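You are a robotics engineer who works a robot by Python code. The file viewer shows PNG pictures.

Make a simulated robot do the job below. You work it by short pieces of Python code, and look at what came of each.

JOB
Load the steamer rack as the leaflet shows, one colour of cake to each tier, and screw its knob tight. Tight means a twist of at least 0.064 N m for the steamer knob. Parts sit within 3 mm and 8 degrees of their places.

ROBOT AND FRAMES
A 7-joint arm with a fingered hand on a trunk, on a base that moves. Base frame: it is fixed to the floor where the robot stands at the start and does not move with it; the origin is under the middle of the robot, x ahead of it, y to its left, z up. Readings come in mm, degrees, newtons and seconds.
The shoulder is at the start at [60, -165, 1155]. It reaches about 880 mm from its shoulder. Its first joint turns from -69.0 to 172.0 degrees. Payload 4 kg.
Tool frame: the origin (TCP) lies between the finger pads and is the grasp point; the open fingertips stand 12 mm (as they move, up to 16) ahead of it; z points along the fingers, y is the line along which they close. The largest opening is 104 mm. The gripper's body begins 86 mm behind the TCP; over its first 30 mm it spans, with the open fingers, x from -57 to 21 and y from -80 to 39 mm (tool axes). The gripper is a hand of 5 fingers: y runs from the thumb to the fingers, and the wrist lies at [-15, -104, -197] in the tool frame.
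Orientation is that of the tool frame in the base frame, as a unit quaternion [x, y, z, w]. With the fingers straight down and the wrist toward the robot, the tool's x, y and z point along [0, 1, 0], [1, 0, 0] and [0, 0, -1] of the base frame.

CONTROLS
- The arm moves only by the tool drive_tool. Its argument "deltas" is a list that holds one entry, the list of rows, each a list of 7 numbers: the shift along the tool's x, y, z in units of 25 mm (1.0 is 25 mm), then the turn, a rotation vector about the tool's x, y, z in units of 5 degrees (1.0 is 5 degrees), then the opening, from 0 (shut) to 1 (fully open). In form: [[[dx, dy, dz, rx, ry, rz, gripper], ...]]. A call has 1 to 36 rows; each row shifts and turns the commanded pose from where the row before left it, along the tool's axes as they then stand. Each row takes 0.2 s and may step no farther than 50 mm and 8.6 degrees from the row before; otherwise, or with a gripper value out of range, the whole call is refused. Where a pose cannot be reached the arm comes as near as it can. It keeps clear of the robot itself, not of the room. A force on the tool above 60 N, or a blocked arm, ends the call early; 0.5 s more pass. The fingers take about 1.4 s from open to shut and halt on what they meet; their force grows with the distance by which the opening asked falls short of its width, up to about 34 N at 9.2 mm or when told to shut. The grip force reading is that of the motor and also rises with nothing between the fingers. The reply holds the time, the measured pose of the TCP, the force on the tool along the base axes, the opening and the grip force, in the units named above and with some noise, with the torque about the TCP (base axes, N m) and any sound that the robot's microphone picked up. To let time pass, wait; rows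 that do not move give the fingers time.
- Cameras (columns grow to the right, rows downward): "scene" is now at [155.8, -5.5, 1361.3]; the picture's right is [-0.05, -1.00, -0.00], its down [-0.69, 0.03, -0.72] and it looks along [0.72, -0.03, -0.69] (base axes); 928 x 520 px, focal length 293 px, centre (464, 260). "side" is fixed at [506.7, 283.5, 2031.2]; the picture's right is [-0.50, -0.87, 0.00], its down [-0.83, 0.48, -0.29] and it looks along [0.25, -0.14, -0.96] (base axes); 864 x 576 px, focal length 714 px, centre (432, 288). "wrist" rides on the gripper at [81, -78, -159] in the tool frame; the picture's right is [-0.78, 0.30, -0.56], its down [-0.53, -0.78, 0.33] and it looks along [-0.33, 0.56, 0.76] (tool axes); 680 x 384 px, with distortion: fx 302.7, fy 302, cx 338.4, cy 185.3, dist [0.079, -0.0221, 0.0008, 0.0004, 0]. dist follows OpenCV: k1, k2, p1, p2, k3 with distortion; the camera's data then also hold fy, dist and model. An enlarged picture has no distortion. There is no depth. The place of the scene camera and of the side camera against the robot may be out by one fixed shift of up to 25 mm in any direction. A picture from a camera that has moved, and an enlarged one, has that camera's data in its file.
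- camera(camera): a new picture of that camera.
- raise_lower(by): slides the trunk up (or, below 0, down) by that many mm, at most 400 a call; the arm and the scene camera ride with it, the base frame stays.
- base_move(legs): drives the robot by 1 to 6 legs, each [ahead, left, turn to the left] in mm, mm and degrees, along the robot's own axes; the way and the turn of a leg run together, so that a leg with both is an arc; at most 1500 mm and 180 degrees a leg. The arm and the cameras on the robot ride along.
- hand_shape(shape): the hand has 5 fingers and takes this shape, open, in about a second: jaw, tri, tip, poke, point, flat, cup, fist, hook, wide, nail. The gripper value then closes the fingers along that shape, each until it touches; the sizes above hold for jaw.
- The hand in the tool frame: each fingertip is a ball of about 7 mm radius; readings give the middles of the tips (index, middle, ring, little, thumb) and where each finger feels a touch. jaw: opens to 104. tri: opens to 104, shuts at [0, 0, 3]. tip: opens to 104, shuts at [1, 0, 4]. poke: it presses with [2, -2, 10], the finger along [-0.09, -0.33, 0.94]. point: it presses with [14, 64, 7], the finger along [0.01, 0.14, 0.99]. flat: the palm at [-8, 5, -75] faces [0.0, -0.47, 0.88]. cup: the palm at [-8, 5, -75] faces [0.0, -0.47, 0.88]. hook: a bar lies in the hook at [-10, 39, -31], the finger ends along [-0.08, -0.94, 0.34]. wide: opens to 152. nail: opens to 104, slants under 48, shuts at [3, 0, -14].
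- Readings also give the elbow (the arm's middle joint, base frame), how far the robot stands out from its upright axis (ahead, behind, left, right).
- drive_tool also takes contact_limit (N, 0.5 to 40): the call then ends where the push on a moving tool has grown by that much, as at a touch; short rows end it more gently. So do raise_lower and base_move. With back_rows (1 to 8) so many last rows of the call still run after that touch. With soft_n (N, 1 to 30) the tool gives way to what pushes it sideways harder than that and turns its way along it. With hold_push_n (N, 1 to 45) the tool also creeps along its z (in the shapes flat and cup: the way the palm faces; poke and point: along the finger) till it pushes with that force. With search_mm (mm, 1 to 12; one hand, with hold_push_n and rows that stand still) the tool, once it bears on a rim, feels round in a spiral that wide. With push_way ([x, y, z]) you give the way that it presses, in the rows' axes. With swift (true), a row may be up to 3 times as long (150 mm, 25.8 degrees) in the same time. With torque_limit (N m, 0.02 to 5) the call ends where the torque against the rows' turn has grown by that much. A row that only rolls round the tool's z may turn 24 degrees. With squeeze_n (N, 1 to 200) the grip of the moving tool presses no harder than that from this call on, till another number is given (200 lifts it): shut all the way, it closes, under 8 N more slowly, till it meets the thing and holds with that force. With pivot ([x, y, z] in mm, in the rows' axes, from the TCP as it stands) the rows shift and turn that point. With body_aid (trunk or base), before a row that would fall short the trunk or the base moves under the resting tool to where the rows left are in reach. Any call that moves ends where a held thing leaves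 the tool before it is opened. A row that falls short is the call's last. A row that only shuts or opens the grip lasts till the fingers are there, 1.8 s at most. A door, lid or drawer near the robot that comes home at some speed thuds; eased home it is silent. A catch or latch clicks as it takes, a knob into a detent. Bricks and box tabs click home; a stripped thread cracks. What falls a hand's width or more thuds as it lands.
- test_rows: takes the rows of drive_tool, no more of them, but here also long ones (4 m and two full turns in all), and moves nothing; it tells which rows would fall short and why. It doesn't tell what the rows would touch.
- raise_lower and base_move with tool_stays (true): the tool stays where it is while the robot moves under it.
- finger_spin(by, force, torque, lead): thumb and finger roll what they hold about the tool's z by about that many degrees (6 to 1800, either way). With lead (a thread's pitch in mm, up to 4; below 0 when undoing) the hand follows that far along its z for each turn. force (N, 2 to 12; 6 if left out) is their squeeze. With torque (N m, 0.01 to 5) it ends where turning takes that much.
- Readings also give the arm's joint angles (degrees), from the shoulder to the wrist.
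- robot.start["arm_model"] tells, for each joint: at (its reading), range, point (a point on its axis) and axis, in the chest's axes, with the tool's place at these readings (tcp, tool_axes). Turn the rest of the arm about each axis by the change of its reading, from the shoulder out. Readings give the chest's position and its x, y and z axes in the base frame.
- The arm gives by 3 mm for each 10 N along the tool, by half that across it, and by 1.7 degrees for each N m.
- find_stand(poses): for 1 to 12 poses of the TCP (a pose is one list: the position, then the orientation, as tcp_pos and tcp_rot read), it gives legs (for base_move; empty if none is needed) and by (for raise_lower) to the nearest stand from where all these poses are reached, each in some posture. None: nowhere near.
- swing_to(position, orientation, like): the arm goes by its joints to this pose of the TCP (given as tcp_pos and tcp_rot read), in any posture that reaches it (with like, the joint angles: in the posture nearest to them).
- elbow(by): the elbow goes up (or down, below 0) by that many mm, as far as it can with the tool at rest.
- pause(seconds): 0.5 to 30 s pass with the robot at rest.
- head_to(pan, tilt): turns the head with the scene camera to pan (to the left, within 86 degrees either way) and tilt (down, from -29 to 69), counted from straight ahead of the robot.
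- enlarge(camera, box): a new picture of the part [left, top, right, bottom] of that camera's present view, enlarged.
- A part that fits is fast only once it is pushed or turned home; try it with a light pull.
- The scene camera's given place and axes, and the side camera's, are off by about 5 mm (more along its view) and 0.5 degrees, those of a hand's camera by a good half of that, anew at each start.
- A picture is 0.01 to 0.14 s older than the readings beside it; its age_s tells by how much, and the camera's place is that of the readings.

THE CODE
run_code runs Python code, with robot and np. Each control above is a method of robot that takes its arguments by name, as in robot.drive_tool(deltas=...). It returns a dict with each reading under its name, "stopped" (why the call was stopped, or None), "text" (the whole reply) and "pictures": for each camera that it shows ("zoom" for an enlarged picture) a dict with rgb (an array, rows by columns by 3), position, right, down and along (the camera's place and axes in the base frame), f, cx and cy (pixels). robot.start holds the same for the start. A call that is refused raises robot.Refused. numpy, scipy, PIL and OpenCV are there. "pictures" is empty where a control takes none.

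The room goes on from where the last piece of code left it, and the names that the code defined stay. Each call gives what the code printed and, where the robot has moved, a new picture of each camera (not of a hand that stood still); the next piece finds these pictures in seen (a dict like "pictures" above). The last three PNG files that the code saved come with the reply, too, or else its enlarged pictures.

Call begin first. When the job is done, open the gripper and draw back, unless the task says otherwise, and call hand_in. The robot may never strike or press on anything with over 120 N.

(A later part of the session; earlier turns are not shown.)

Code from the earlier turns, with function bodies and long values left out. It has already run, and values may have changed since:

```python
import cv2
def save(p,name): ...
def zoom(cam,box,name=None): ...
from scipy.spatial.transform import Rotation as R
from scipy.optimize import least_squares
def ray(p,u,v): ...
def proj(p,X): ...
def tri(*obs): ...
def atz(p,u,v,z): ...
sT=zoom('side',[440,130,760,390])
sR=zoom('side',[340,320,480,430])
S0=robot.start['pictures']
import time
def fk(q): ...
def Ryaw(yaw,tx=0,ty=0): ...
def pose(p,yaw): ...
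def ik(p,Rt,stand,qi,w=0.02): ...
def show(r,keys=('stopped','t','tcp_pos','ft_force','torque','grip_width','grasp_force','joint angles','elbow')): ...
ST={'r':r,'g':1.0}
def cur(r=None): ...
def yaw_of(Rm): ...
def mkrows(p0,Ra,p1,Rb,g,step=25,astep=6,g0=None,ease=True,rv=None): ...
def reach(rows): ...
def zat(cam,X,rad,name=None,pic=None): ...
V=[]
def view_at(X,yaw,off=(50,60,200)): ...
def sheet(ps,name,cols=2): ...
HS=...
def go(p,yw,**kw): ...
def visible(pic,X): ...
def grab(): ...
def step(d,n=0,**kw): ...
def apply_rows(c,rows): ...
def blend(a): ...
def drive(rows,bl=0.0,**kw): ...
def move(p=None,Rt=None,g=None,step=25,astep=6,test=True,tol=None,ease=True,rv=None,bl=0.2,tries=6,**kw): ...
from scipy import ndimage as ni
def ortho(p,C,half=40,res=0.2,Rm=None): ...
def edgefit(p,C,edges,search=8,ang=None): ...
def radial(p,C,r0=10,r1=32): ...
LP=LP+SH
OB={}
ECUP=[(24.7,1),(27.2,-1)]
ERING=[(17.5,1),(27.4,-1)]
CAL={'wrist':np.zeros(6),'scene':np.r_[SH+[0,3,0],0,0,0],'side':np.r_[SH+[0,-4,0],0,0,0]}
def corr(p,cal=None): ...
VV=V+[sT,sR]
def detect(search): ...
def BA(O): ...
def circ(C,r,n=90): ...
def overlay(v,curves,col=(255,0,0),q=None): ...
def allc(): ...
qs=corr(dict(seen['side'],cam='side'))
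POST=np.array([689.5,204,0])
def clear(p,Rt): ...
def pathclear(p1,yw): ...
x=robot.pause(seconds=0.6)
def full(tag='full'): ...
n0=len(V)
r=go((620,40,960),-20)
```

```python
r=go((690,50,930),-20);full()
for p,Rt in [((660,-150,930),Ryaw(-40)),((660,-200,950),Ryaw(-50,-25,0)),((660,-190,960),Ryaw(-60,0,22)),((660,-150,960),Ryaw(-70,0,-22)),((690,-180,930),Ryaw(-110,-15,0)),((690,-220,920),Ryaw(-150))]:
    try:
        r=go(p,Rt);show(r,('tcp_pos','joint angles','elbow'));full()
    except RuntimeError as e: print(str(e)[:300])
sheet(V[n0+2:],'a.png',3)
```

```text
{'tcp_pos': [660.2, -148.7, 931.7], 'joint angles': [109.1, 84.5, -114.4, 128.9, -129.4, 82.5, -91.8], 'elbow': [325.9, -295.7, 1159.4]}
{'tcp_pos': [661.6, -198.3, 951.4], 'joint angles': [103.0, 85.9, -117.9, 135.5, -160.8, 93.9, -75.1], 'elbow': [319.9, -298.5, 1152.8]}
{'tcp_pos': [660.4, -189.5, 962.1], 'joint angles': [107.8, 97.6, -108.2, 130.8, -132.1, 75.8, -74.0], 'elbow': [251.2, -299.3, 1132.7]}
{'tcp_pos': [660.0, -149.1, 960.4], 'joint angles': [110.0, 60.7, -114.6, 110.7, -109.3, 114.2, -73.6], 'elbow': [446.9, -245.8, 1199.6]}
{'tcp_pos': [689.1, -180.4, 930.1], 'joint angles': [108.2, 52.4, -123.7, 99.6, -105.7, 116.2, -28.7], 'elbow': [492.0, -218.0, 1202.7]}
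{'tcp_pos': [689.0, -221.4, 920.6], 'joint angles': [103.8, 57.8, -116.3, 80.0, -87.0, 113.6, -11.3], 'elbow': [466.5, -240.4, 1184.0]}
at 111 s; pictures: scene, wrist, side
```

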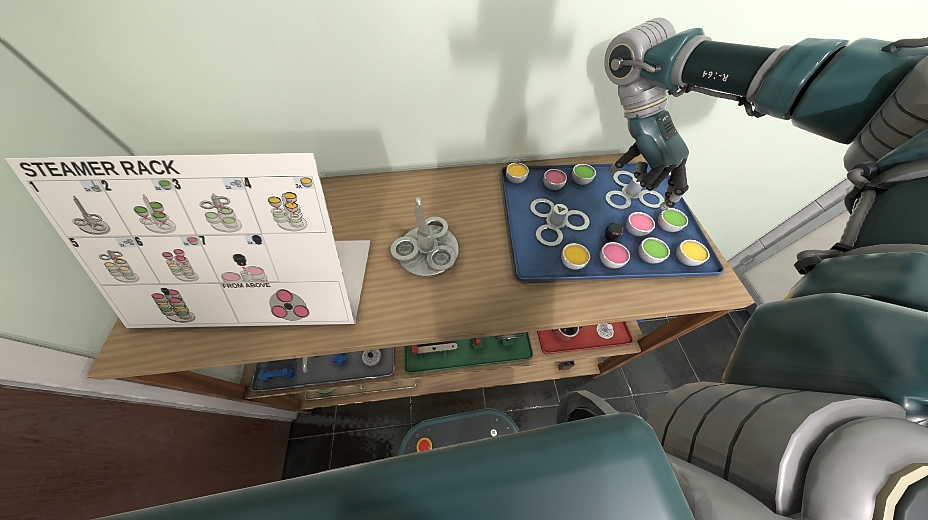

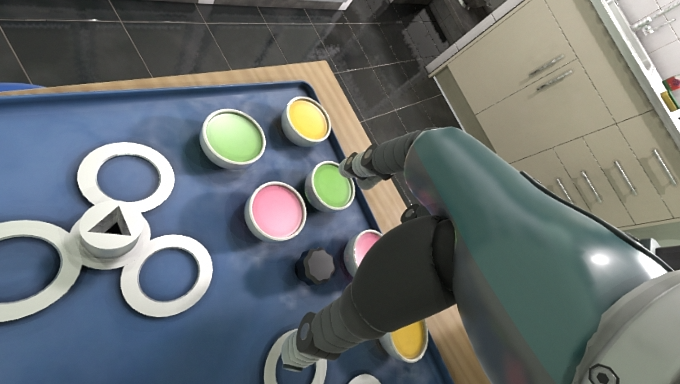

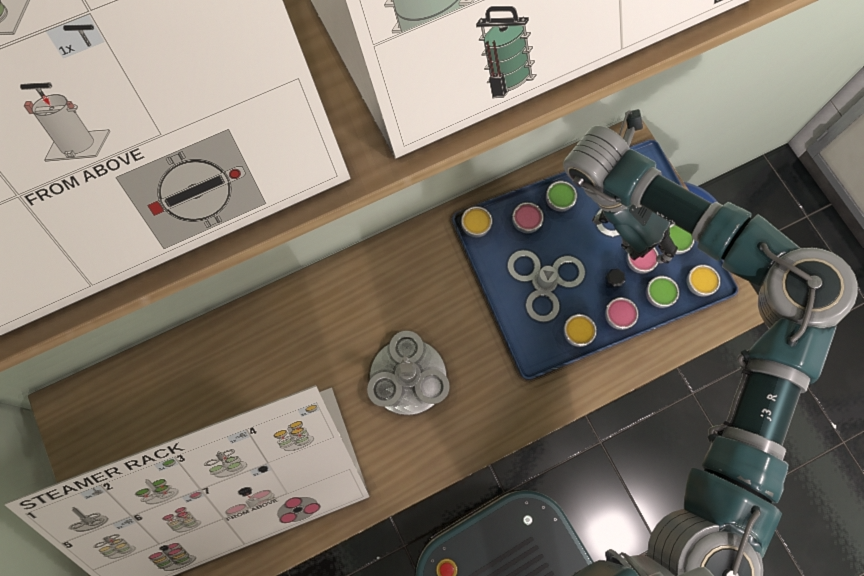

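```python
def gray(p):
    if 'gr' not in p:
        im=p['rgb'].astype(np.float32);p['gr']=ni.gaussian_filter(im.min(2)*0.7+im.mean(2)*0.3,0.6)
    return p['gr']
def arcs(q,C,kind):
    a=np.degrees(np.arctan2(*(np.array(C)-q['position'])[[1,0]]))  # far direction
    far=a+np.arange(-95,96,5);near=far+180
    return far,near
def edgepts(v,q,C,r,sg,ang,win,thr=4):
    g=gray(v);rs=r+np.arange(-win-0.3,win+0.31,0.1);th=np.radians(ang)
    D=np.c_[np.cos(th),np.sin(th),0*th]
    X=np.array(C)+rs[None,:,None]*D[:,None,:]
    uv=proj(q,X.reshape(-1,3));val=ni.map_coordinates(g,[uv[:,1],uv[:,0]],order=1,cval=np.nan).reshape(len(th),-1)
    d=sg*np.gradient(ni.gaussian_filter1d(val,1.2,axis=1),axis=1)*10
    out=[]
    for j in range(len(th)):
        if np.isnan(d[j]).any(): continue
        k=d[j].argmax()
        if k<3 or k>len(rs)-4 or d[j,k]<thr: continue
        o=0.5*(d[j,k-1]-d[j,k+1])/(d[j,k-1]-2*d[j,k]+d[j,k+1]-1e-9)
        out.append(np.array(C)+(rs[k]+o*0.1)*D[j])
    return proj(q,np.array(out)) if out else np.zeros((0,2))
def backz(q,uv,z):
    d=((uv[:,0:1]-q['cx'])/q['f'])*q['right']+((uv[:,1:2]-q['cy'])/q['f'])*q['down']+q['along']
    z=np.broadcast_to(z,(len(uv),))
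    return q['position']+d*((z-q['position'][2])/d[:,2])[:,None]
RAD={'cup':[24.7,27.2],'ring':[17.8,27.6]}
def collect(search,win,scales=(1,)):
    E=[]
    for i,v in enumerate(VV):
        q=corr(v);H,W=v['rgb'].shape[:2]
        for k,X in OB.items():
            if (X-q['position'])@q['along']<50: continue
            uv=proj(q,circ(X,27,19))
            if ((uv[:,0]>0)&(uv[:,0]<W)&(uv[:,1]>0)&(uv[:,1]<H)).mean()<0.95: continue
            kind='cup' if k[0] in 'ypg' else 'ring';ri,ro=RAD[kind]
            best=(None,-1,1)
            if search:
                for s in scales:
                    c,sc=edgefit(q,X,[(ri*s,1),(ro*s,-1)],search)
                    if sc>best[1]: best=(c,sc,s)
                c,sc,s=best
                if sc<(1.8 if kind=='cup' else 0.55): continue
            else: c,s=X,1
            far,near=arcs(q,c,kind)
            a=edgepts(v,q,c,ri*s,1,near,win,thr=10);b=edgepts(v,q,c,ro*s,-1,far,win,thr=10)
            if len(a)+len(b)>45: E.append((i,k,a,b))
    return E
def BA2(E,perview=None):
    ks=list(OB);vi=sorted(set(e[0] for e in E))
    def unpack(x):
        z={'c':x[18],'t':x[19],'r':x[20]}
        ob={k:np.r_[x[25+2*j:27+2*j],z['c' if k[0] in 'ypg' else 'r' if k[0]=='r' else 't']] for j,k in enumerate(ks)}
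        return {'wrist':x[0:6],'scene':x[6:12],'side':x[12:18]},ob,{'cup':list(x[21:23]),'ring':list(x[23:25])}
    def f(x,split=False):
        cal,ob,rad=unpack(x);res=[];Q={i:corr(VV[i],cal) for i in vi}
        for i,k,a,b in E:
            rr=rad['cup' if k[0] in 'ypg' else 'ring']
            P=backz(Q[i],np.r_[a,b],ob[k][2])
            res.append(np.linalg.norm((P-ob[k])[:,:2],axis=1)-np.r_[[rr[0]]*len(a),[rr[1]]*len(b)])
        if split: return res
        pri=[x[0:3]/4,x[3:6]/0.3,x[9:12]/0.5,x[15:18]/0.5]
        return np.concatenate(res+pri)
    x0=np.concatenate([CAL['wrist'],CAL['scene'],CAL['side'],[OB['y2'][2],OB['A1'][2],OB['r1'][2]],RAD['cup'],RAD['ring']]+[OB[k][:2] for k in ks])
    s=least_squares(f,x0,loss='soft_l1',f_scale=0.3,max_nfev=25)
    cal,ob,rad=unpack(s.x);CAL.update(cal);OB.update(ob);RAD.update(rad);return f(s.x,True)
VV=V+[sT,sR]
t0=time.time()
for k in OB: OB[k][2]=839.5 if k[0] in 'ypg' else 831 if k[0]=='r' else 814.5
E=collect(4,1.0,(1,1.025,1.05));res=BA2(E);print(len(E),np.median(np.abs(np.concatenate(res))),CAL,RAD,OB['y2'],OB['A1'],OB['r1'],time.time()-t0)
```

```text
209 0.38493567382639426 {'wrist': array([ 0.92, -1.16,  3.7 , -0.03, -0.13, -0.23]), 'scene': array([-21.8 ,  -1.31,  -2.15,   0.13,  -0.24,   0.01]), 'side': array([-18.19,  -7.82,  -6.8 ,  -0.06,   0.15,   0.11])} {'cup': [np.float64(24.576396979475852), np.float64(27.087022895323372)], 'ring': [np.float64(19.270696058497986), np.float64(29.151869385421207)]} [608.23 -89.1  835.06] [680.76 -63.58 810.27] [730.43 183.56 830.66] 91.89326763153076
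at 111 s; pictures: none, as the robot has not moved
```

```python
t0=time.time()
E=collect(0,2.0);res=BA2(E);print(len(E),np.median(np.abs(np.concatenate(res))),CAL,RAD,OB['y2'],OB['A1'],OB['r1'],time.time()-t0)
E=collect(0,1.2);res=BA2(E);print(len(E),np.median(np.abs(np.concatenate(res))),CAL,RAD,OB['y2'],OB['A1'],OB['r1'],time.time()-t0)
for i in sorted(set(e[0] for e in E)):
    rr=np.concatenate([res[j] for j,e in enumerate(E) if e[0]==i]);print(i,VV[i]['cam'][:2],len(rr),round(np.median(abs(rr)),2),end=' | ')
def allc(): return [circ(X,rr) for k,X in OB.items() for rr in RAD['cup' if k[0] in 'ypg' else 'ring']]
sheet([overlay(VV[i],allc()) for i in (0,2,3,12,n0,len(V)-2)],'a.png')
print();print(OB)
```

```text
208 0.38903627079153935 {'wrist': array([ 0.99, -1.27,  3.59, -0.05, -0.13, -0.22]), 'scene': array([-21.74,  -1.18,  -2.03,   0.13,  -0.23,   0.02]), 'side': array([-17.7 ,  -7.74,  -6.68,  -0.08,   0.17,   0.13])} {'cup': [np.float64(24.57097226318066), np.float64(27.073443920309582)], 'ring': [np.float64(19.2884914080681), np.float64(29.157993649408468)]} [608.21 -89.09 835.12] [680.69 -63.5  810.34] [730.49 183.6  830.65] 6.533585548400879
199 0.3441874225122632 {'wrist': array([ 1.73, -1.95,  3.24, -0.14, -0.18, -0.23]), 'scene': array([-21.57,  -0.74,  -1.53,   0.11,  -0.2 ,   0.05]), 'side': array([-16.94,  -6.98,  -6.19,  -0.09,   0.21,   0.15])} {'cup': [np.float64(24.567285091106058), np.float64(27.105658457560022)], 'ring': [np.float64(19.320105519266235), np.float64(29.182575090080118)]} [608.11 -88.97 835.37] [680.62 -63.39 810.57] [730.6  183.67 831.14] 16.00023078918457
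0 wr 111 0.84 | 1 sc 202 0.2 | 2 wr 148 0.4 | 3 wr 221 0.42 | 4 wr 868 0.79 | 5 wr 815 0.29 | 6 wr 307 0.3 | 7 wr 446 0.29 | 8 wr 230 0.45 | 9 wr 312 0.29 | 10 wr 156 0.19 | 11 wr 118 0.7 | 12 wr 191 0.44 | 13 wr 354 0.64 | 14 wr 214 0.7 | 15 wr 205 0.94 | 16 wr 666 0.68 | 17 wr 150 0.24 | 18 wr 301 0.14 | 19 wr 446 0.41 | 20 wr 433 0.43 | 21 wr 225 0.44 | 22 wr 234 0.36 | 23 wr 188 0.6 | 24 wr 156 0.76 | 25 sc 211 0.18 | 26 sc 368 0.14 | 27 sc 454 0.14 | 28 sc 524 0.15 | 29 sc 234 0.09 | 30 wr 201 0.44 | 32 wr 156 0.34 | 33 wr 73 0.42 | 35 wr 46 0.94 | 36 wr 147 0.36 | 37 wr 427 0.23 | 38 wr 341 0.2 | 39 wr 357 0.3 | 40 wr 366 0.91 | 41 wr 369 0.82 | 42 wr 281 0.58 | 43 wr 300 0.57 | 44 wr 308 0.47 | 45 wr 227 0.4 | 46 si 1148 0.17 | 47 si 220 0.33 | 
{'y1': array([868.27, -38.72, 835.37]), 'p1': array([ 829.19, -122.84,  835.37]), 'g1': array([ 834.42, -198.5 ,  835.37]), 'y2': array([608.11, -88.97, 835.37]), 'p2': array([ 597.06, -168.27,  835.37]), 'g2': array([ 593.52, -252.09,  835.37]), 'y3': array([ 574.39, -326.39,  835.37]), 'p3': array([ 662.75, -258.38,  835.37]), 'g3': array([ 660.72, -334.31,  835.37]), 'A1': array([680.62, -63.39, 810.57]), 'A2': array([ 710.63, -137.09,  810.57]), 'A3': array([759.51, -74.32, 810.57]), 'B1': array([ 752.63, -258.89,  810.57]), 'B2': array([ 741.44, -337.91,  810.57]), 'B3': array([ 815.63, -308.23,  810.57]), 'r1': array([730.6 , 183.67, 831.14]), 'r2': array([686.98, 250.26, 831.14]), 'r3': array([651.15, 179.01, 831.14])}
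at 111 s; pictures: a.png
```

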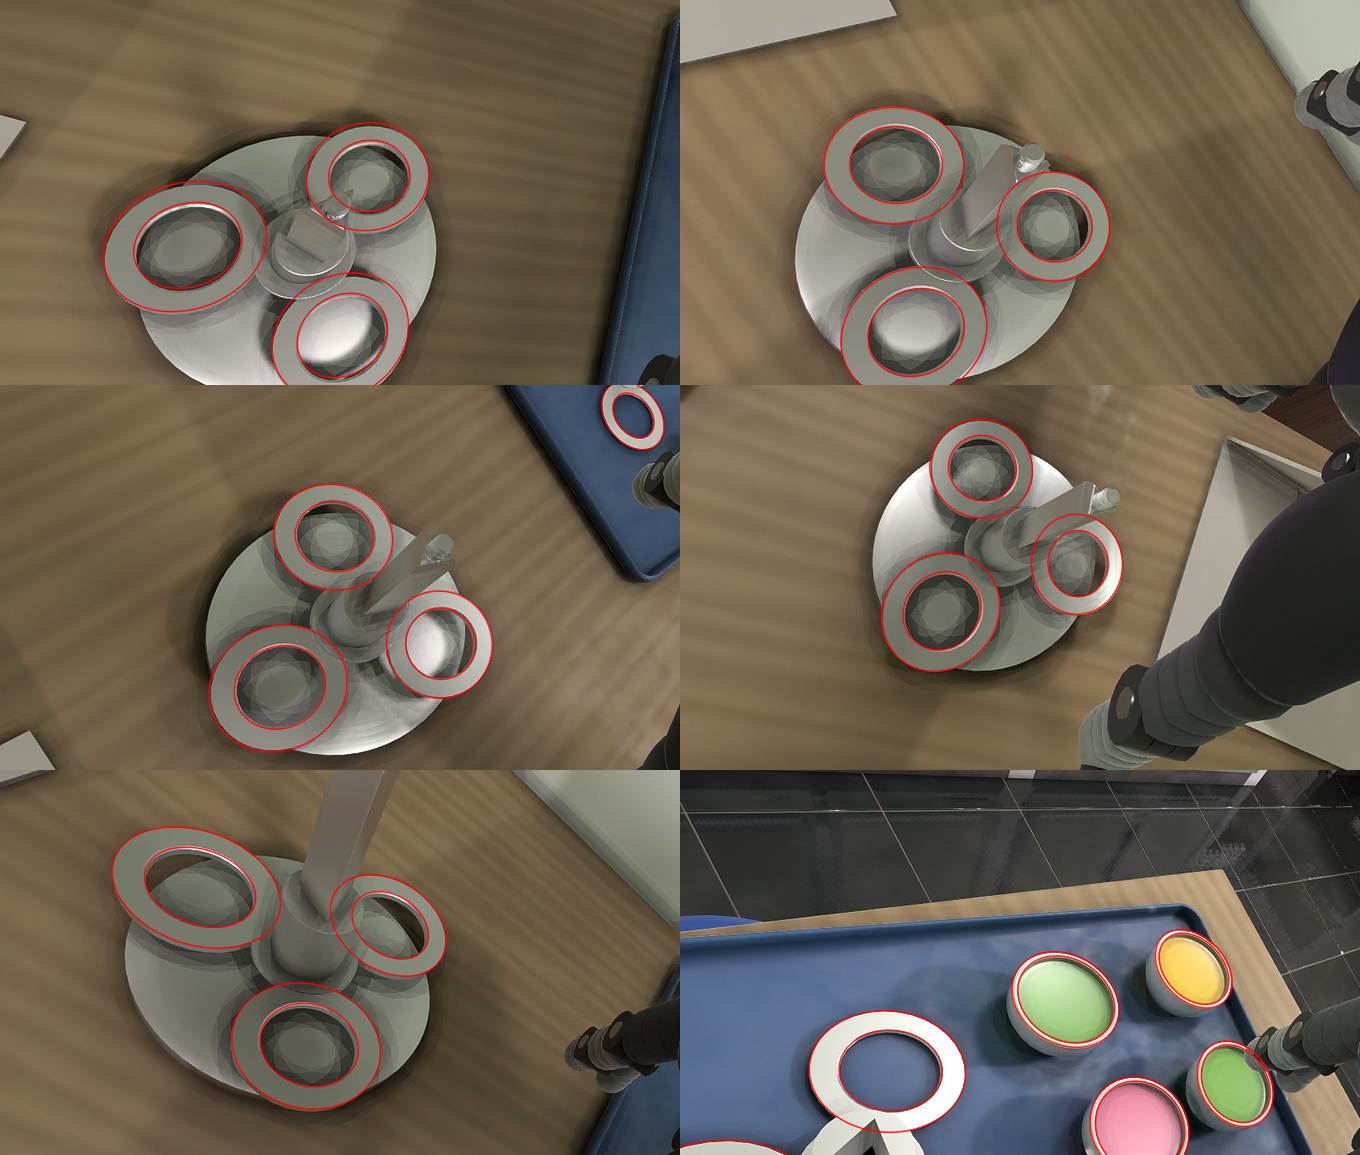

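```python
def grip(g,n=1,**kw):
    return drive([[0,0,0,0,0,0,g]]*n,**kw)
r=go((640,-240,920),-60)
for g in (0.8,0.7,0.6,0.5,0.3,0.2):
    r=grip(g,2);print(g,r['grip_width'],np.array(r['fingertips']).round(1).tolist())
r=grip(0.7,2)
LIVE={k:(OB[k][:2].copy(),27.2) for k in OB if k[0] in 'ypg'}
LIVE['knob']=(np.array([657,-195.]),17);LIVE['hubA']=((OB['A1']+OB['A2']+OB['A3'])[:2]/3,14.5);LIVE['hubB']=((OB['B1']+OB['B2']+OB['B3'])[:2]/3,14.5)
def fclear(k,yw,half=42):
    Rt=Ryaw(yw);c=np.r_[LIVE[k][0],0];m=1e9
    for t in [(9,half,0),(-9,half,0),(0,-half,0)]:
        X=(c+Rt@np.array(t,float))[:2]
        for j,(o,rr) in LIVE.items():
            if j!=k: m=min(m,np.linalg.norm(X-o)-rr-8.5)
    return round(m)
for k in ('g1','g2','g3'):
    print(k,[(yw,fclear(k,yw),clear(OB[k],yw)[1]) for yw in range(-150,31,15)])
```

```text
0.8 81.9 [[8.1, 49.5, 5.4], [-8.7, 42.9, 3.4], [-25.4, -7.7, -56.9], [-35.9, -7.8, -63.8], [1.1, -39.9, 4.2]]
0.7 62.9 [[8.2, 42.1, 3.0], [-9.0, 39.0, 3.0], [-25.4, -7.7, -56.9], [-35.9, -7.8, -63.8], [-0.3, -33.6, 3.0]]
0.6 62.5 [[9.5, 37.5, 3.6], [-8.9, 37.9, 4.7], [-25.1, -6.8, -54.7], [-36.9, -8.1, -60.5], [-0.2, -39.4, 3.1]]
0.5 51.1 [[9.0, 33.7, 4.5], [-7.9, 33.5, 4.2], [-25.1, -6.8, -54.7], [-36.1, -8.2, -63.0], [0.2, -33.2, 3.5]]
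0.3 29.4 [[9.0, 21.8, 4.2], [-8.0, 22.8, 4.1], [-25.1, -6.8, -54.7], [-35.7, -7.3, -61.6], [-0.1, -22.5, 3.1]]
0.2 20.1 [[8.1, 17.1, 3.5], [-7.5, 17.3, 2.4], [-25.1, -6.8, -54.7], [-36.2, -7.5, -61.5], [0.2, -17.3, 4.1]]
g1 [(-150, 33, -53), (-135, 22, -49), (-120, 12, -44), (-105, 3, -31), (-90, -2, -13), (-75, 0, 11), (-60, 7, 39), (-45, 16, 39), (-30, 27, 27), (-15, 38, 18), (0, 46, 13), (15, 35, 12), (30, 24, 15)]
g2 [(-150, 7, 185), (-135, 3, 189), (-120, -2, 194), (-105, 0, 206), (-90, -2, 225), (-75, 2, 249), (-60, 11, 277), (-45, 2, 276), (-30, -7, 265), (-15, -9, 256), (0, -8, 250), (15, -8, 250), (30, -1, 253)]
g3 [(-150, 14, 113), (-135, 18, 117), (-120, 8, 122), (-105, 1, 134), (-90, -2, 153), (-75, 2, 177), (-60, 10, 205), (-45, 20, 204), (-30, 16, 192), (-15, 10, 183), (0, 9, 178), (15, 14, 178), (30, 20, 180)]
at 125 s; pictures: scene, wrist, side
```

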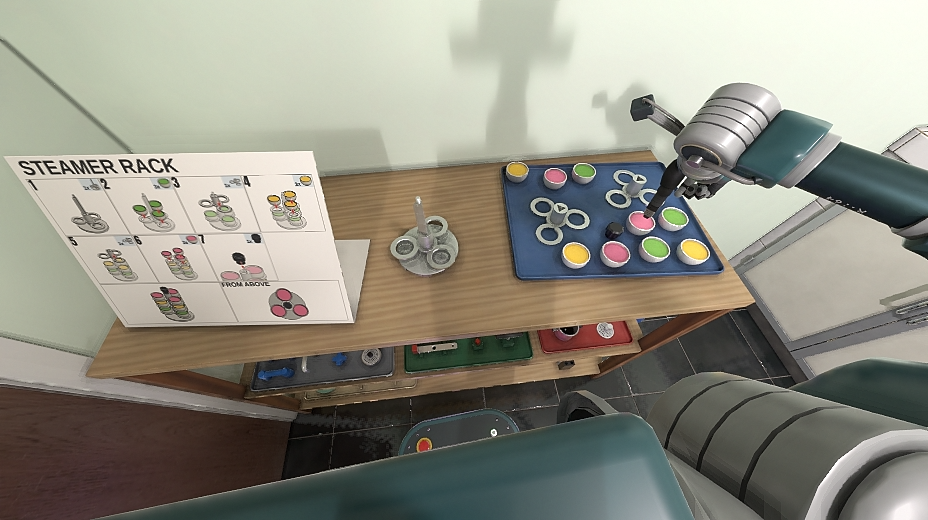

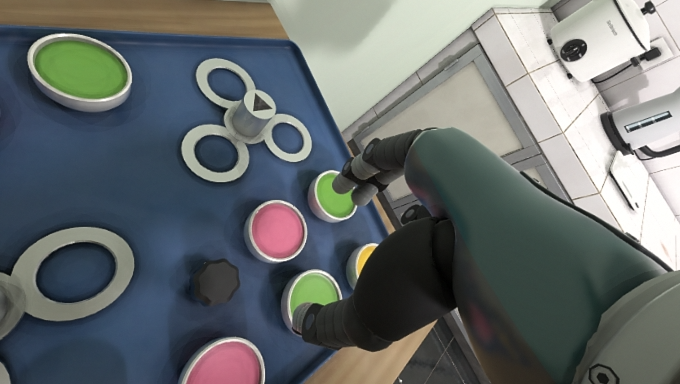

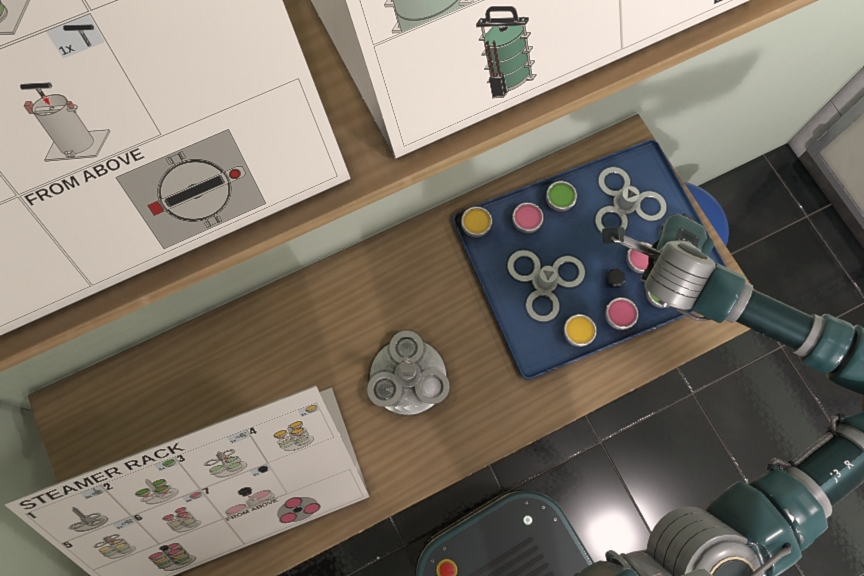

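```python
def wz(X,rad=45,name=None):
    z=zat('wrist',X,rad,name);return z
def fitcircle(v,C,kind='cup',search=4,free_z=False,cal=None):
    q=corr(v,cal);ri,ro=RAD[kind]
    c,sc=edgefit(q,C,[(ri,1),(ro,-1)],search)
    for win in (1.0,0.6):
        far,near=arcs(q,c,kind)
        a=edgepts(v,q,c,ri,1,near,win,thr=8);b=edgepts(v,q,c,ro,-1,far,win,thr=8)
        uv=np.r_[a,b];rr=np.r_[[ri]*len(a),[ro]*len(b)]
        if len(uv)<12: return c,sc,0,9
        def f(x):
            z=x[2] if free_z else C[2]
            return np.linalg.norm(backz(q,uv,z)[:,:2]-x[:2],axis=1)-rr
        s=least_squares(f,c,loss='soft_l1',f_scale=0.15);c=np.r_[s.x[:2],s.x[2] if free_z else C[2]]
    return c,round(sc,2),len(uv),round(float(np.median(abs(s.fun))),2)
r=go(np.r_[OB['g3'][:2],880],-45,g=0.72);show(r);print(r['fingertips'])
for i in range(6):
    v=wz(OB['g3']);print(cur()[0],fitcircle(v,OB['g3']),fitcircle(v,OB['g3'],free_z=True)[0])
    drive([[0,0,(-1)**i*0.02,0,0,0,ST['g']],[0,0,0,0,0,0,ST['g']]])
print(ST['r']['fingertips'],ST['r']['grip_width'])
save(overlay(v,allc()),'a.png')
```

```text
{'stopped': None, 't': 127.2, 'tcp_pos': [660.7, -334.6, 881.2], 'ft_force': [0.3, 0.4, -0.1], 'torque': [0.03, -0.02, 0.04], 'grip_width': 72.9, 'grasp_force': 0.1, 'joint angles': [110.5, 96.4, -119.9, 104.8, -128.5, 62.2, -114.4], 'elbow': [259.6, -297.0, 1129.8]}
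[[9.0, 44.3, 3.0], [-8.3, 43.7, 3.8], [-25.1, -6.8, -54.7], [-36.2, -7.5, -61.5], [0.5, -44.9, 3.0]]
[ 660.7 -334.6  881.2] (array([ 660.3 , -334.7 ,  835.37]), 4.06, 78, 0.05) [ 660.29 -334.92  834.95]
[ 661.9 -334.5  879.6] (array([ 659.7 , -336.4 ,  835.37]), 4.05, 78, 0.03) [ 659.7  -336.5   835.18]
[ 662.  -334.5  879.6] (array([ 659.72, -336.42,  835.37]), 4.08, 78, 0.03) [ 659.72 -336.51  835.22]
[ 662.  -334.5  879.6] (array([ 659.69, -336.5 ,  835.37]), 4.08, 78, 0.02) [ 659.69 -336.56  835.27]
[ 661.1 -335.5  880.6] (array([ 660.87, -334.18,  835.37]), 4.06, 78, 0.06) [ 660.86 -334.4   834.96]
[ 661.6 -333.8  880.1] (array([ 662.38, -334.29,  835.37]), 4.1, 78, 0.08) [ 662.4  -333.96  835.98]
[[9.0, 44.3, 3.0], [-8.3, 43.7, 3.8], [-25.1, -6.8, -54.7], [-36.2, -7.5, -61.5], [0.5, -44.9, 3.0]] 72.9
at 130 s; pictures: scene, wrist, side, a.png
```

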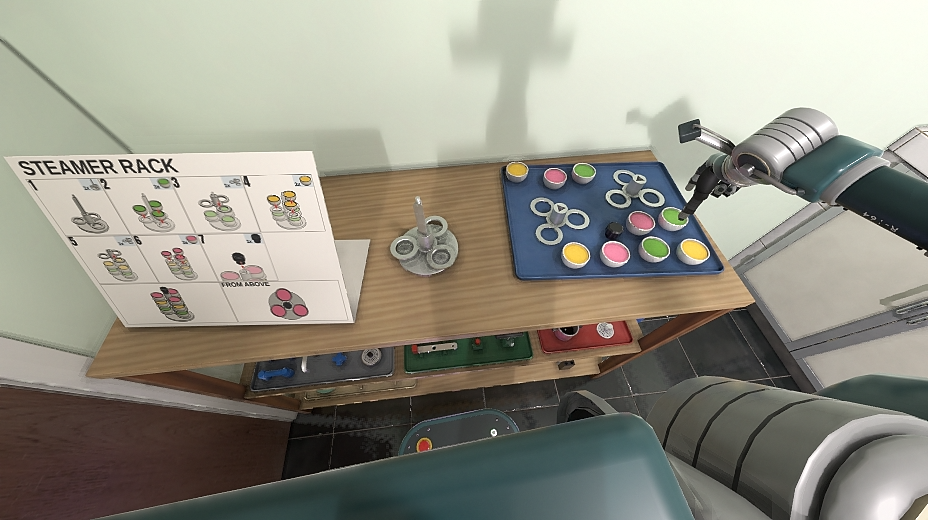

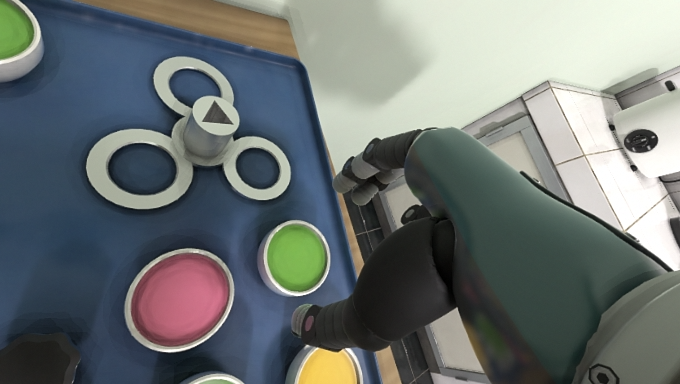

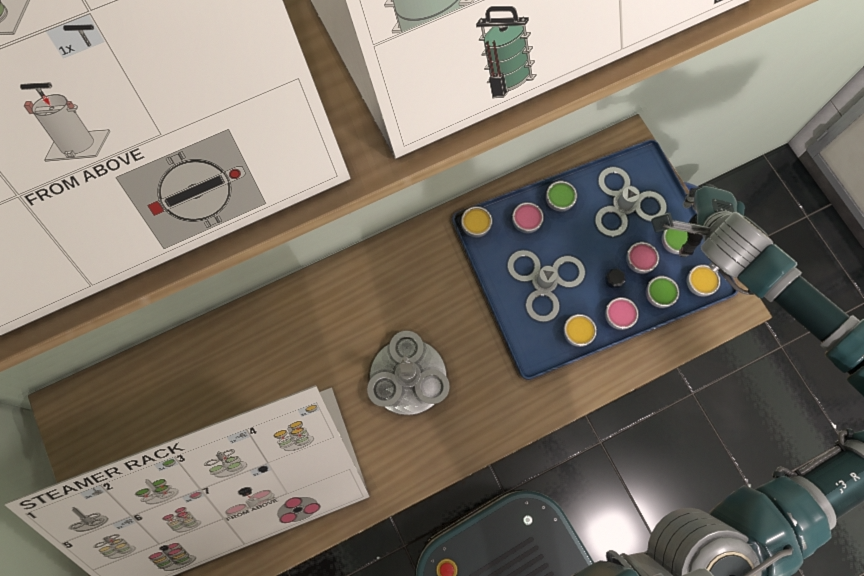

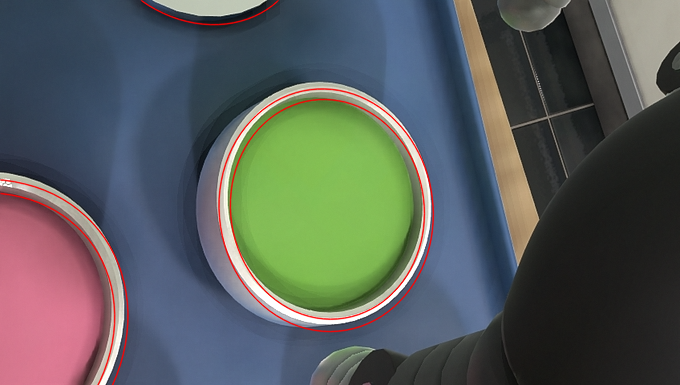

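```python
def rel(v,X):
    p,Rm=v['tcp'];return Rm.T@(np.array(X)-p)
def down(z,lim=3,step=4,xy=None,**kw):
    p,Rm=ST['cmd'];t=np.r_[p[:2] if xy is None else xy,z]
    return move(t,step=step,ease=False,test=False,contact_limit=lim,bl=0,**kw)
r=move(np.r_[OB['g3'][:2],850],-45)
r=down(832,4);show(r)
v=wz(OB['g3']);c=fitcircle(v,OB['g3'],free_z=True);print(c,rel(v,c[0]))
r=grip(0.0,1,squeeze_n=6);r=grip(0.0,3);print(r['text'])
v2=wz(OB['g3']);c=fitcircle(v2,OB['g3'],free_z=True);print(c,rel(v2,c[0]))
sheet([v,v2],'a.png')
```

```text
{'stopped': None, 't': 133.0, 'tcp_pos': [660.7, -334.7, 832.0], 'ft_force': [0.1, 0.4, 0.2], 'torque': [-0.01, -0.01, -0.03], 'grip_width': 72.9, 'grasp_force': 0.0, 'joint angles': [104.9, 93.8, -124.0, 102.5, -132.9, 54.5, -107.1], 'elbow': [274.2, -300.9, 1133.8]}
(array([ 661.07, -334.76,  835.53]), 3.39, 69, 0.04) [ 0.23  0.3  -3.53]
t: 135.5
tcp_pos: [660.8, -334.6, 831.9]
tcp_rot: [0.925, 0.381, 0.001, -0.001]
ft_force: [0.1, -0.5, 0.4]
mean force: [0.2, -0.19, -0.04]
torque: [-0.04, 0.01, -0.02]
grip_width: 48.5
grasp_force: 6.1
shape: tri
fingertips: [[7.3, 30.8, 4.3], [-8.1, 31.5, 3.7], [-25.1, -6.3, -63.5], [-36.4, -5.8, -70.1], [0.4, -32.7, 3.4]]
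touch: [[8.0, 25.6, 2.5], [-5.8, 26.0, 3.9], -, -, [-0.2, -25.6, 3.3]]
joint angles: [104.9, 93.8, -124.0, 102.5, -132.9, 54.5, -107.1]
elbow: [274.2, -300.9, 1133.8]
joints allow a turn about the tool's z of: [310.0, -30.0]
trunk travel left (down, up): [-643.0, 267.0]
robot x, y, heading: [214.3, 205.3, 0.3]
stands out: [496.0, 240.0, 240.0, 601.0]
chest position: [217.1, 199.6, 1146.0]
chest axes: [[1.0, 0.0017, -0.0012], [-0.0017, 1.0, 0.0044], [0.0012, -0.0044, 1.0]]
head pan, tilt: [-10.0, 58.0]
(array([ 662.02, -335.75,  835.42]), 2.88, 69, 0.07) [ 0.07  1.68 -3.52]
at 136 s; pictures: scene, wrist, side, a.png
```

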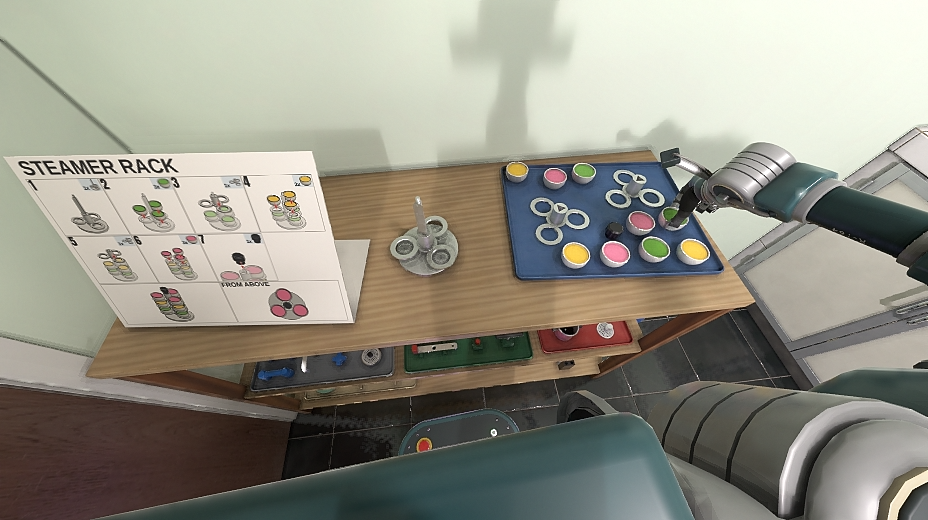

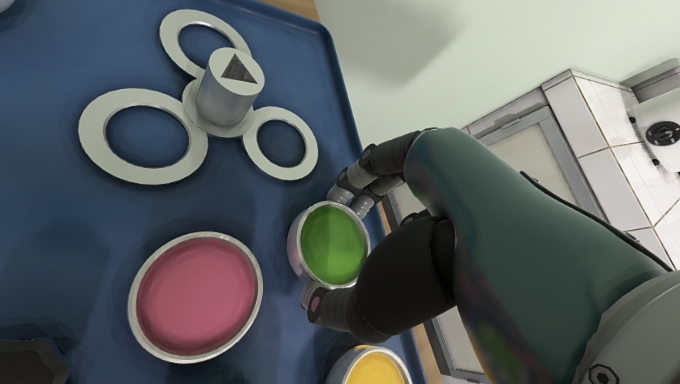

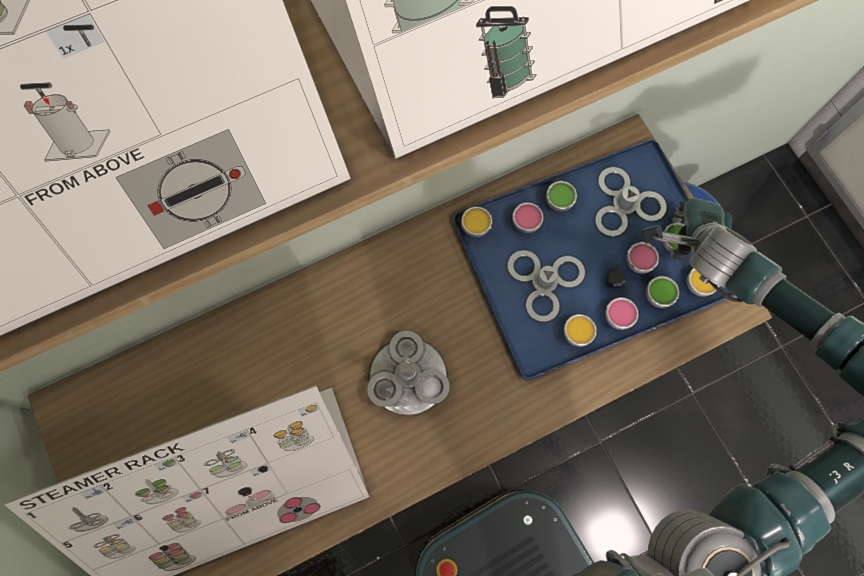

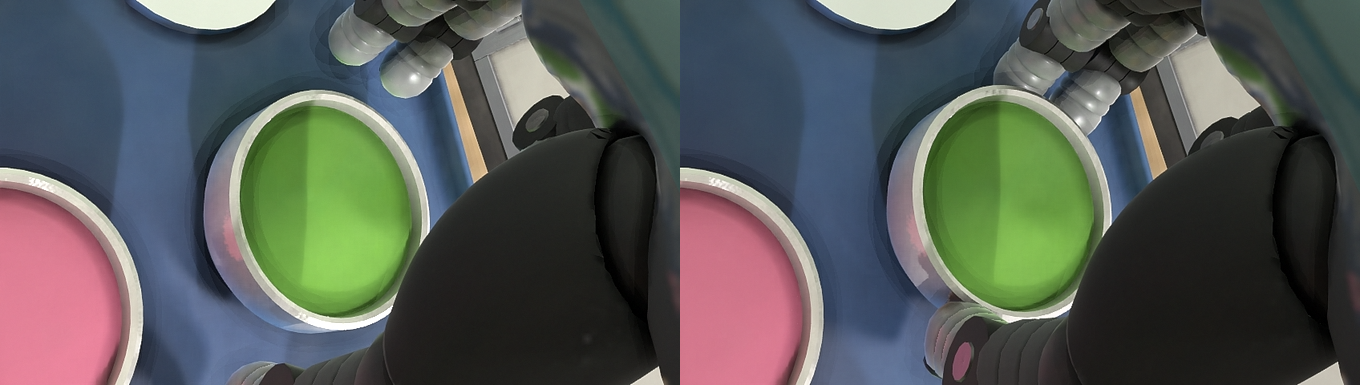

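```python
def toolview(v):
    q=corr(v);p,Rm=v['tcp'];F=np.diag([1,-1,-1.])  # flipped tool frame: z up
    M=F@Rm.T;w=dict(q);w['position']=M@(q['position']-p)
    for k in ('right','down','along'): w[k]=M@q[k]
    return w
def inhand(name=None,z0=3.5):
    p,Rm=cur();v=wz(p+[0,0,0],45);q=toolview(v);ri,ro=RAD['cup']
    c,sc=edgefit(q,(0,0,z0),[(ri,1),(ro,-1)],5)
    far,near=arcs(q,c,'cup')
    a=edgepts(v,q,c,ri,1,near,1.0,thr=8);b=edgepts(v,q,c,ro,-1,far,1.0,thr=8)
    uv=np.r_[a,b];rr=np.r_[[ri]*len(a),[ro]*len(b)]
    d=((uv[:,0:1]-q['cx'])/q['f'])*q['right']+((uv[:,1:2]-q['cy'])/q['f'])*q['down']+q['along']
    def f(x):
        n=np.array([np.tan(np.radians(x[3])),np.tan(np.radians(x[4])),1])
        P=q['position']+d*(((x[:3]-q['position'])@n)/(d@n))[:,None]
        return np.linalg.norm(P-x[:3],axis=1)-rr
    s=least_squares(f,np.r_[c,0,0],loss='soft_l1',f_scale=0.1)
    if name: save(v,name)
    t=s.x[:3]*[1,-1,-1];print('in hand',t,'tilt',s.x[3:],'score',round(sc,2),len(uv),round(float(np.median(abs(s.fun))),2))
    return t
r=move(np.r_[OB['g3'][:2],880],step=8);show(r);off=inhand()
del LIVE['g3']
r=go((660,-200,960),-45,step=20)
r=go((660,60,1010),-45,step=20)
tgt=OB['r3']-Ryaw(-45)@off;print(tgt)
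r=go(np.r_[tgt[:2]+[-4,-3],1010],-45,step=20);show(r);off=inhand()
r=go(np.r_[tgt[:2]+[-2,-1.5],900],-45,step=10,contact_limit=4);show(r)
```

```text
{'stopped': None, 't': 137.8, 'tcp_pos': [661.5, -335.3, 879.9], 'ft_force': [-0.3, 0.5, -0.9], 'torque': [-0.02, 0.02, 0.01], 'grip_width': 48.5, 'grasp_force': 5.9, 'joint angles': [107.2, 96.2, -117.1, 104.9, -128.5, 61.8, -113.9], 'elbow': [259.6, -299.8, 1132.9]}
in hand [-0.18  1.25 -3.26] tilt [ 0.11 -0.38] score 2.59 70 0.07
[650.39 180.02 827.89]
{'stopped': None, 't': 147.0, 'tcp_pos': [647.0, 176.8, 1010.6], 'ft_force': [-0.8, 0.1, -0.2], 'torque': [0.01, 0.0, 0.02], 'grip_width': 48.1, 'grasp_force': 6.4, 'joint angles': [118.3, 21.3, -106.8, 122.8, -93.9, 100.5, -39.0], 'elbow': [564.4, -65.9, 1301.1]}
in hand [-0.86  0.81 -3.35] tilt [-2.04 -0.48] score 1.9 69 0.04
{'stopped': None, 't': 152.1, 'tcp_pos': [648.3, 178.2, 898.3], 'ft_force': [0.0, 0.2, -0.7], 'torque': [-0.01, -0.02, 0.01], 'grip_width': 48.3, 'grasp_force': 6.0, 'joint angles': [106.8, 16.9, -117.2, 122.3, -107.6, 94.7, -30.1], 'elbow': [595.6, -43.4, 1242.4]}
at 152 s; pictures: scene, wrist, side, 254_zoom.png, 262_zoom.png
```

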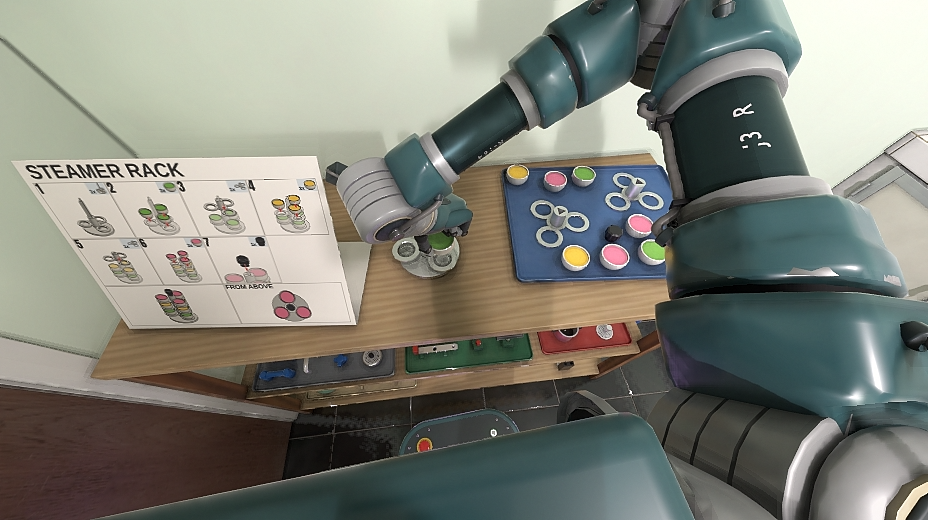

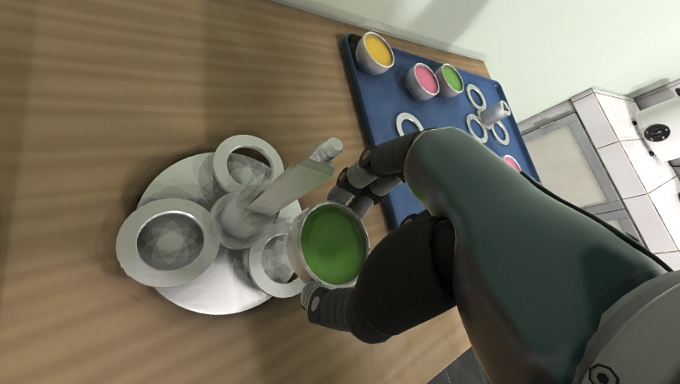

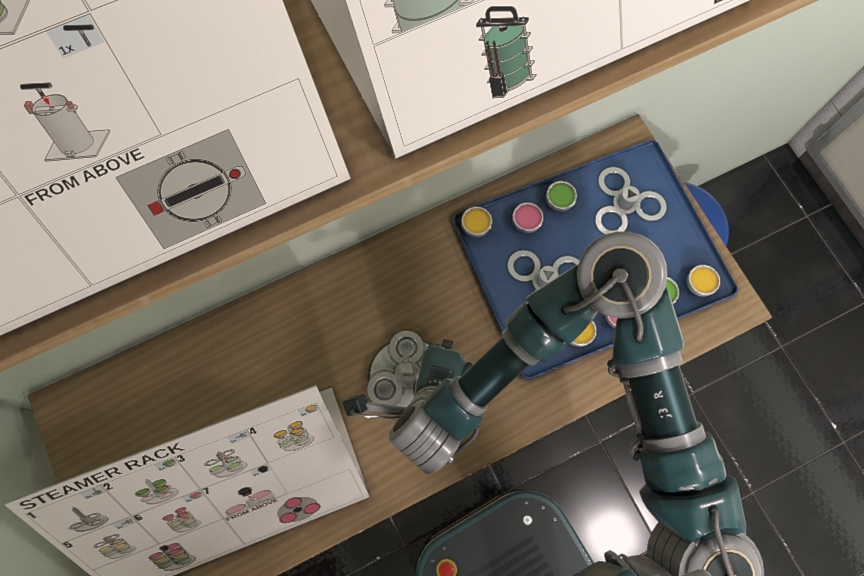

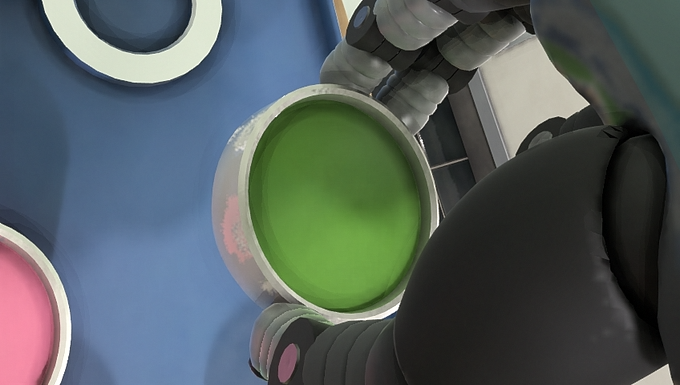

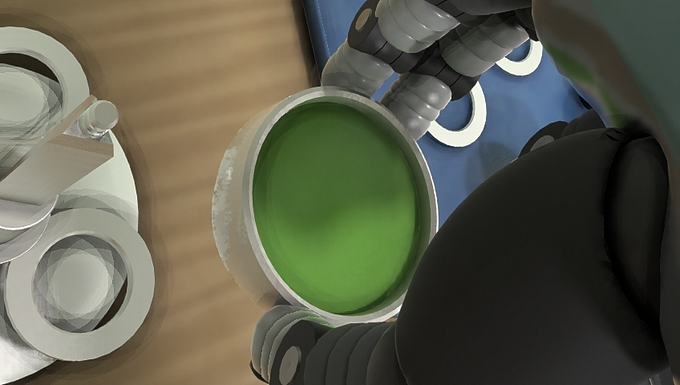

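```python
def rackfit(v,z,keys=('r1','r2','r3'),win=(2.0,1.0)):
    q=corr(v);ri,ro=RAD['ring'];d=np.zeros(3)
    for w in win:
        obs=[]
        for k in keys:
            c=np.r_[OB[k][:2],z]+[d[0],d[1],0];far,near=arcs(q,c,'ring')
            a=edgepts(v,q,c,ri,1,near,w,thr=7);b=edgepts(v,q,c,ro,-1,far,w,thr=7)
            if len(a)+len(b): obs.append((k,backz(q,np.r_[a,b],z)[:,:2],np.r_[[ri]*len(a),[ro]*len(b)]))
        f=lambda x:np.concatenate([np.linalg.norm(P-OB[k][:2]-x,axis=1)-rr for k,P,rr in obs])
        s=least_squares(f,d[:2],loss='cauchy',f_scale=0.3);d[:2]=s.x
    return d[:2].copy(),len(s.fun),round(float(np.median(abs(s.fun))),2)
v=wz((690,204,831),85);print(rackfit(v,831.1));save(overlay(v,[circ(OB[k],r_) for k in ('r1','r2','r3') for r_ in RAD['ring']]),'a.png')
off=inhand()
tgt=OB['r3']-Ryaw(-45)@off
r=move(np.r_[tgt[:2],868],-45,step=8,contact_limit=4);show(r)
v=wz((690,204,831),85);print(rackfit(v,831.1))
r=down(845,1.5,step=1.5);show(r);print(r['text'])
inhand('b.png')
```

```text
(array([ 0.86, -0.53]), 189, 0.22)
in hand [ 1.16  1.35 -4.33] tilt [-1.22 -0.71] score 2.19 69 0.08
{'stopped': None, 't': 153.9, 'tcp_pos': [650.5, 180.7, 867.6], 'ft_force': [0.5, -0.3, -0.9], 'torque': [0.01, -0.05, 0.04], 'grip_width': 48.3, 'grasp_force': 5.4, 'joint angles': [103.2, 15.4, -119.8, 120.5, -111.2, 93.3, -28.4], 'elbow': [600.2, -32.9, 1220.7]}
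(array([-0.56, -0.31]), 168, 0.27)
STOPPED stopped in row 14: the force on the tool changed by as much as was asked; the commanded pose now lies on the row's line, as far along as the tool got
{'stopped': "stopped in row 14: the force on the tool changed by as much as was asked; the commanded pose now lies on the row's line, as far along as the tool got", 't': 157.2, 'tcp_pos': [649.6, 179.1, 851.3], 'ft_force': [-1.0, -0.1, 0.5], 'torque': [-0.03, -0.01, -0.01], 'grip_width': 48.3, 'grasp_force': 5.9, 'joint angles': [101.4, 15.0, -121.2, 119.6, -113.2, 92.5, -27.7], 'elbow': [605.0, -31.2, 1208.8]}
t: 157.2
tcp_pos: [649.6, 179.1, 851.3]
tcp_rot: [0.923, 0.385, 0.001, 0.0]
ft_force: [-1.0, -0.1, 0.5]
torque: [-0.03, -0.01, -0.01]
grip_width: 48.3
grasp_force: 5.9
shape: tri
fingertips: [[7.3, 30.8, 4.3], [-7.9, 30.4, 3.8], [-25.4, -3.4, -66.4], [-36.9, -5.4, -71.2], [0.4, -32.7, 3.4]]
touch: [[7.3, 26.5, 3.2], [-6.0, 27.6, 3.4], -, -, [0.4, -25.9, 3.7]]
joint angles: [101.4, 15.0, -121.2, 119.6, -113.2, 92.5, -27.7]
elbow: [605.0, -31.2, 1208.8]
joints allow a turn about the tool's z of: [240.0, -100.0]
trunk travel left (down, up): [-650.0, 260.0]
robot x, y, heading: [214.3, 205.3, 0.3]
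stands out: [486.0, 240.0, 240.0, 310.0]
chest position: [218.2, 203.6, 1153.7]
chest axes: [[1.0, 0.0017, -0.0026], [-0.0017, 1.0, 0.0015], [0.0026, -0.0015, 1.0]]
head pan, tilt: [-10.0, 58.0]
stopped in row 14: the force on the tool changed by as much as was asked; the commanded pose now lies on the row's line, as far along as the tool got
in hand [ 1.38  2.03 -2.98] tilt [-0.69 -0.82] score 1.85 66 0.07
at 157 s; pictures: scene, wrist, side, a.png, b.png
```

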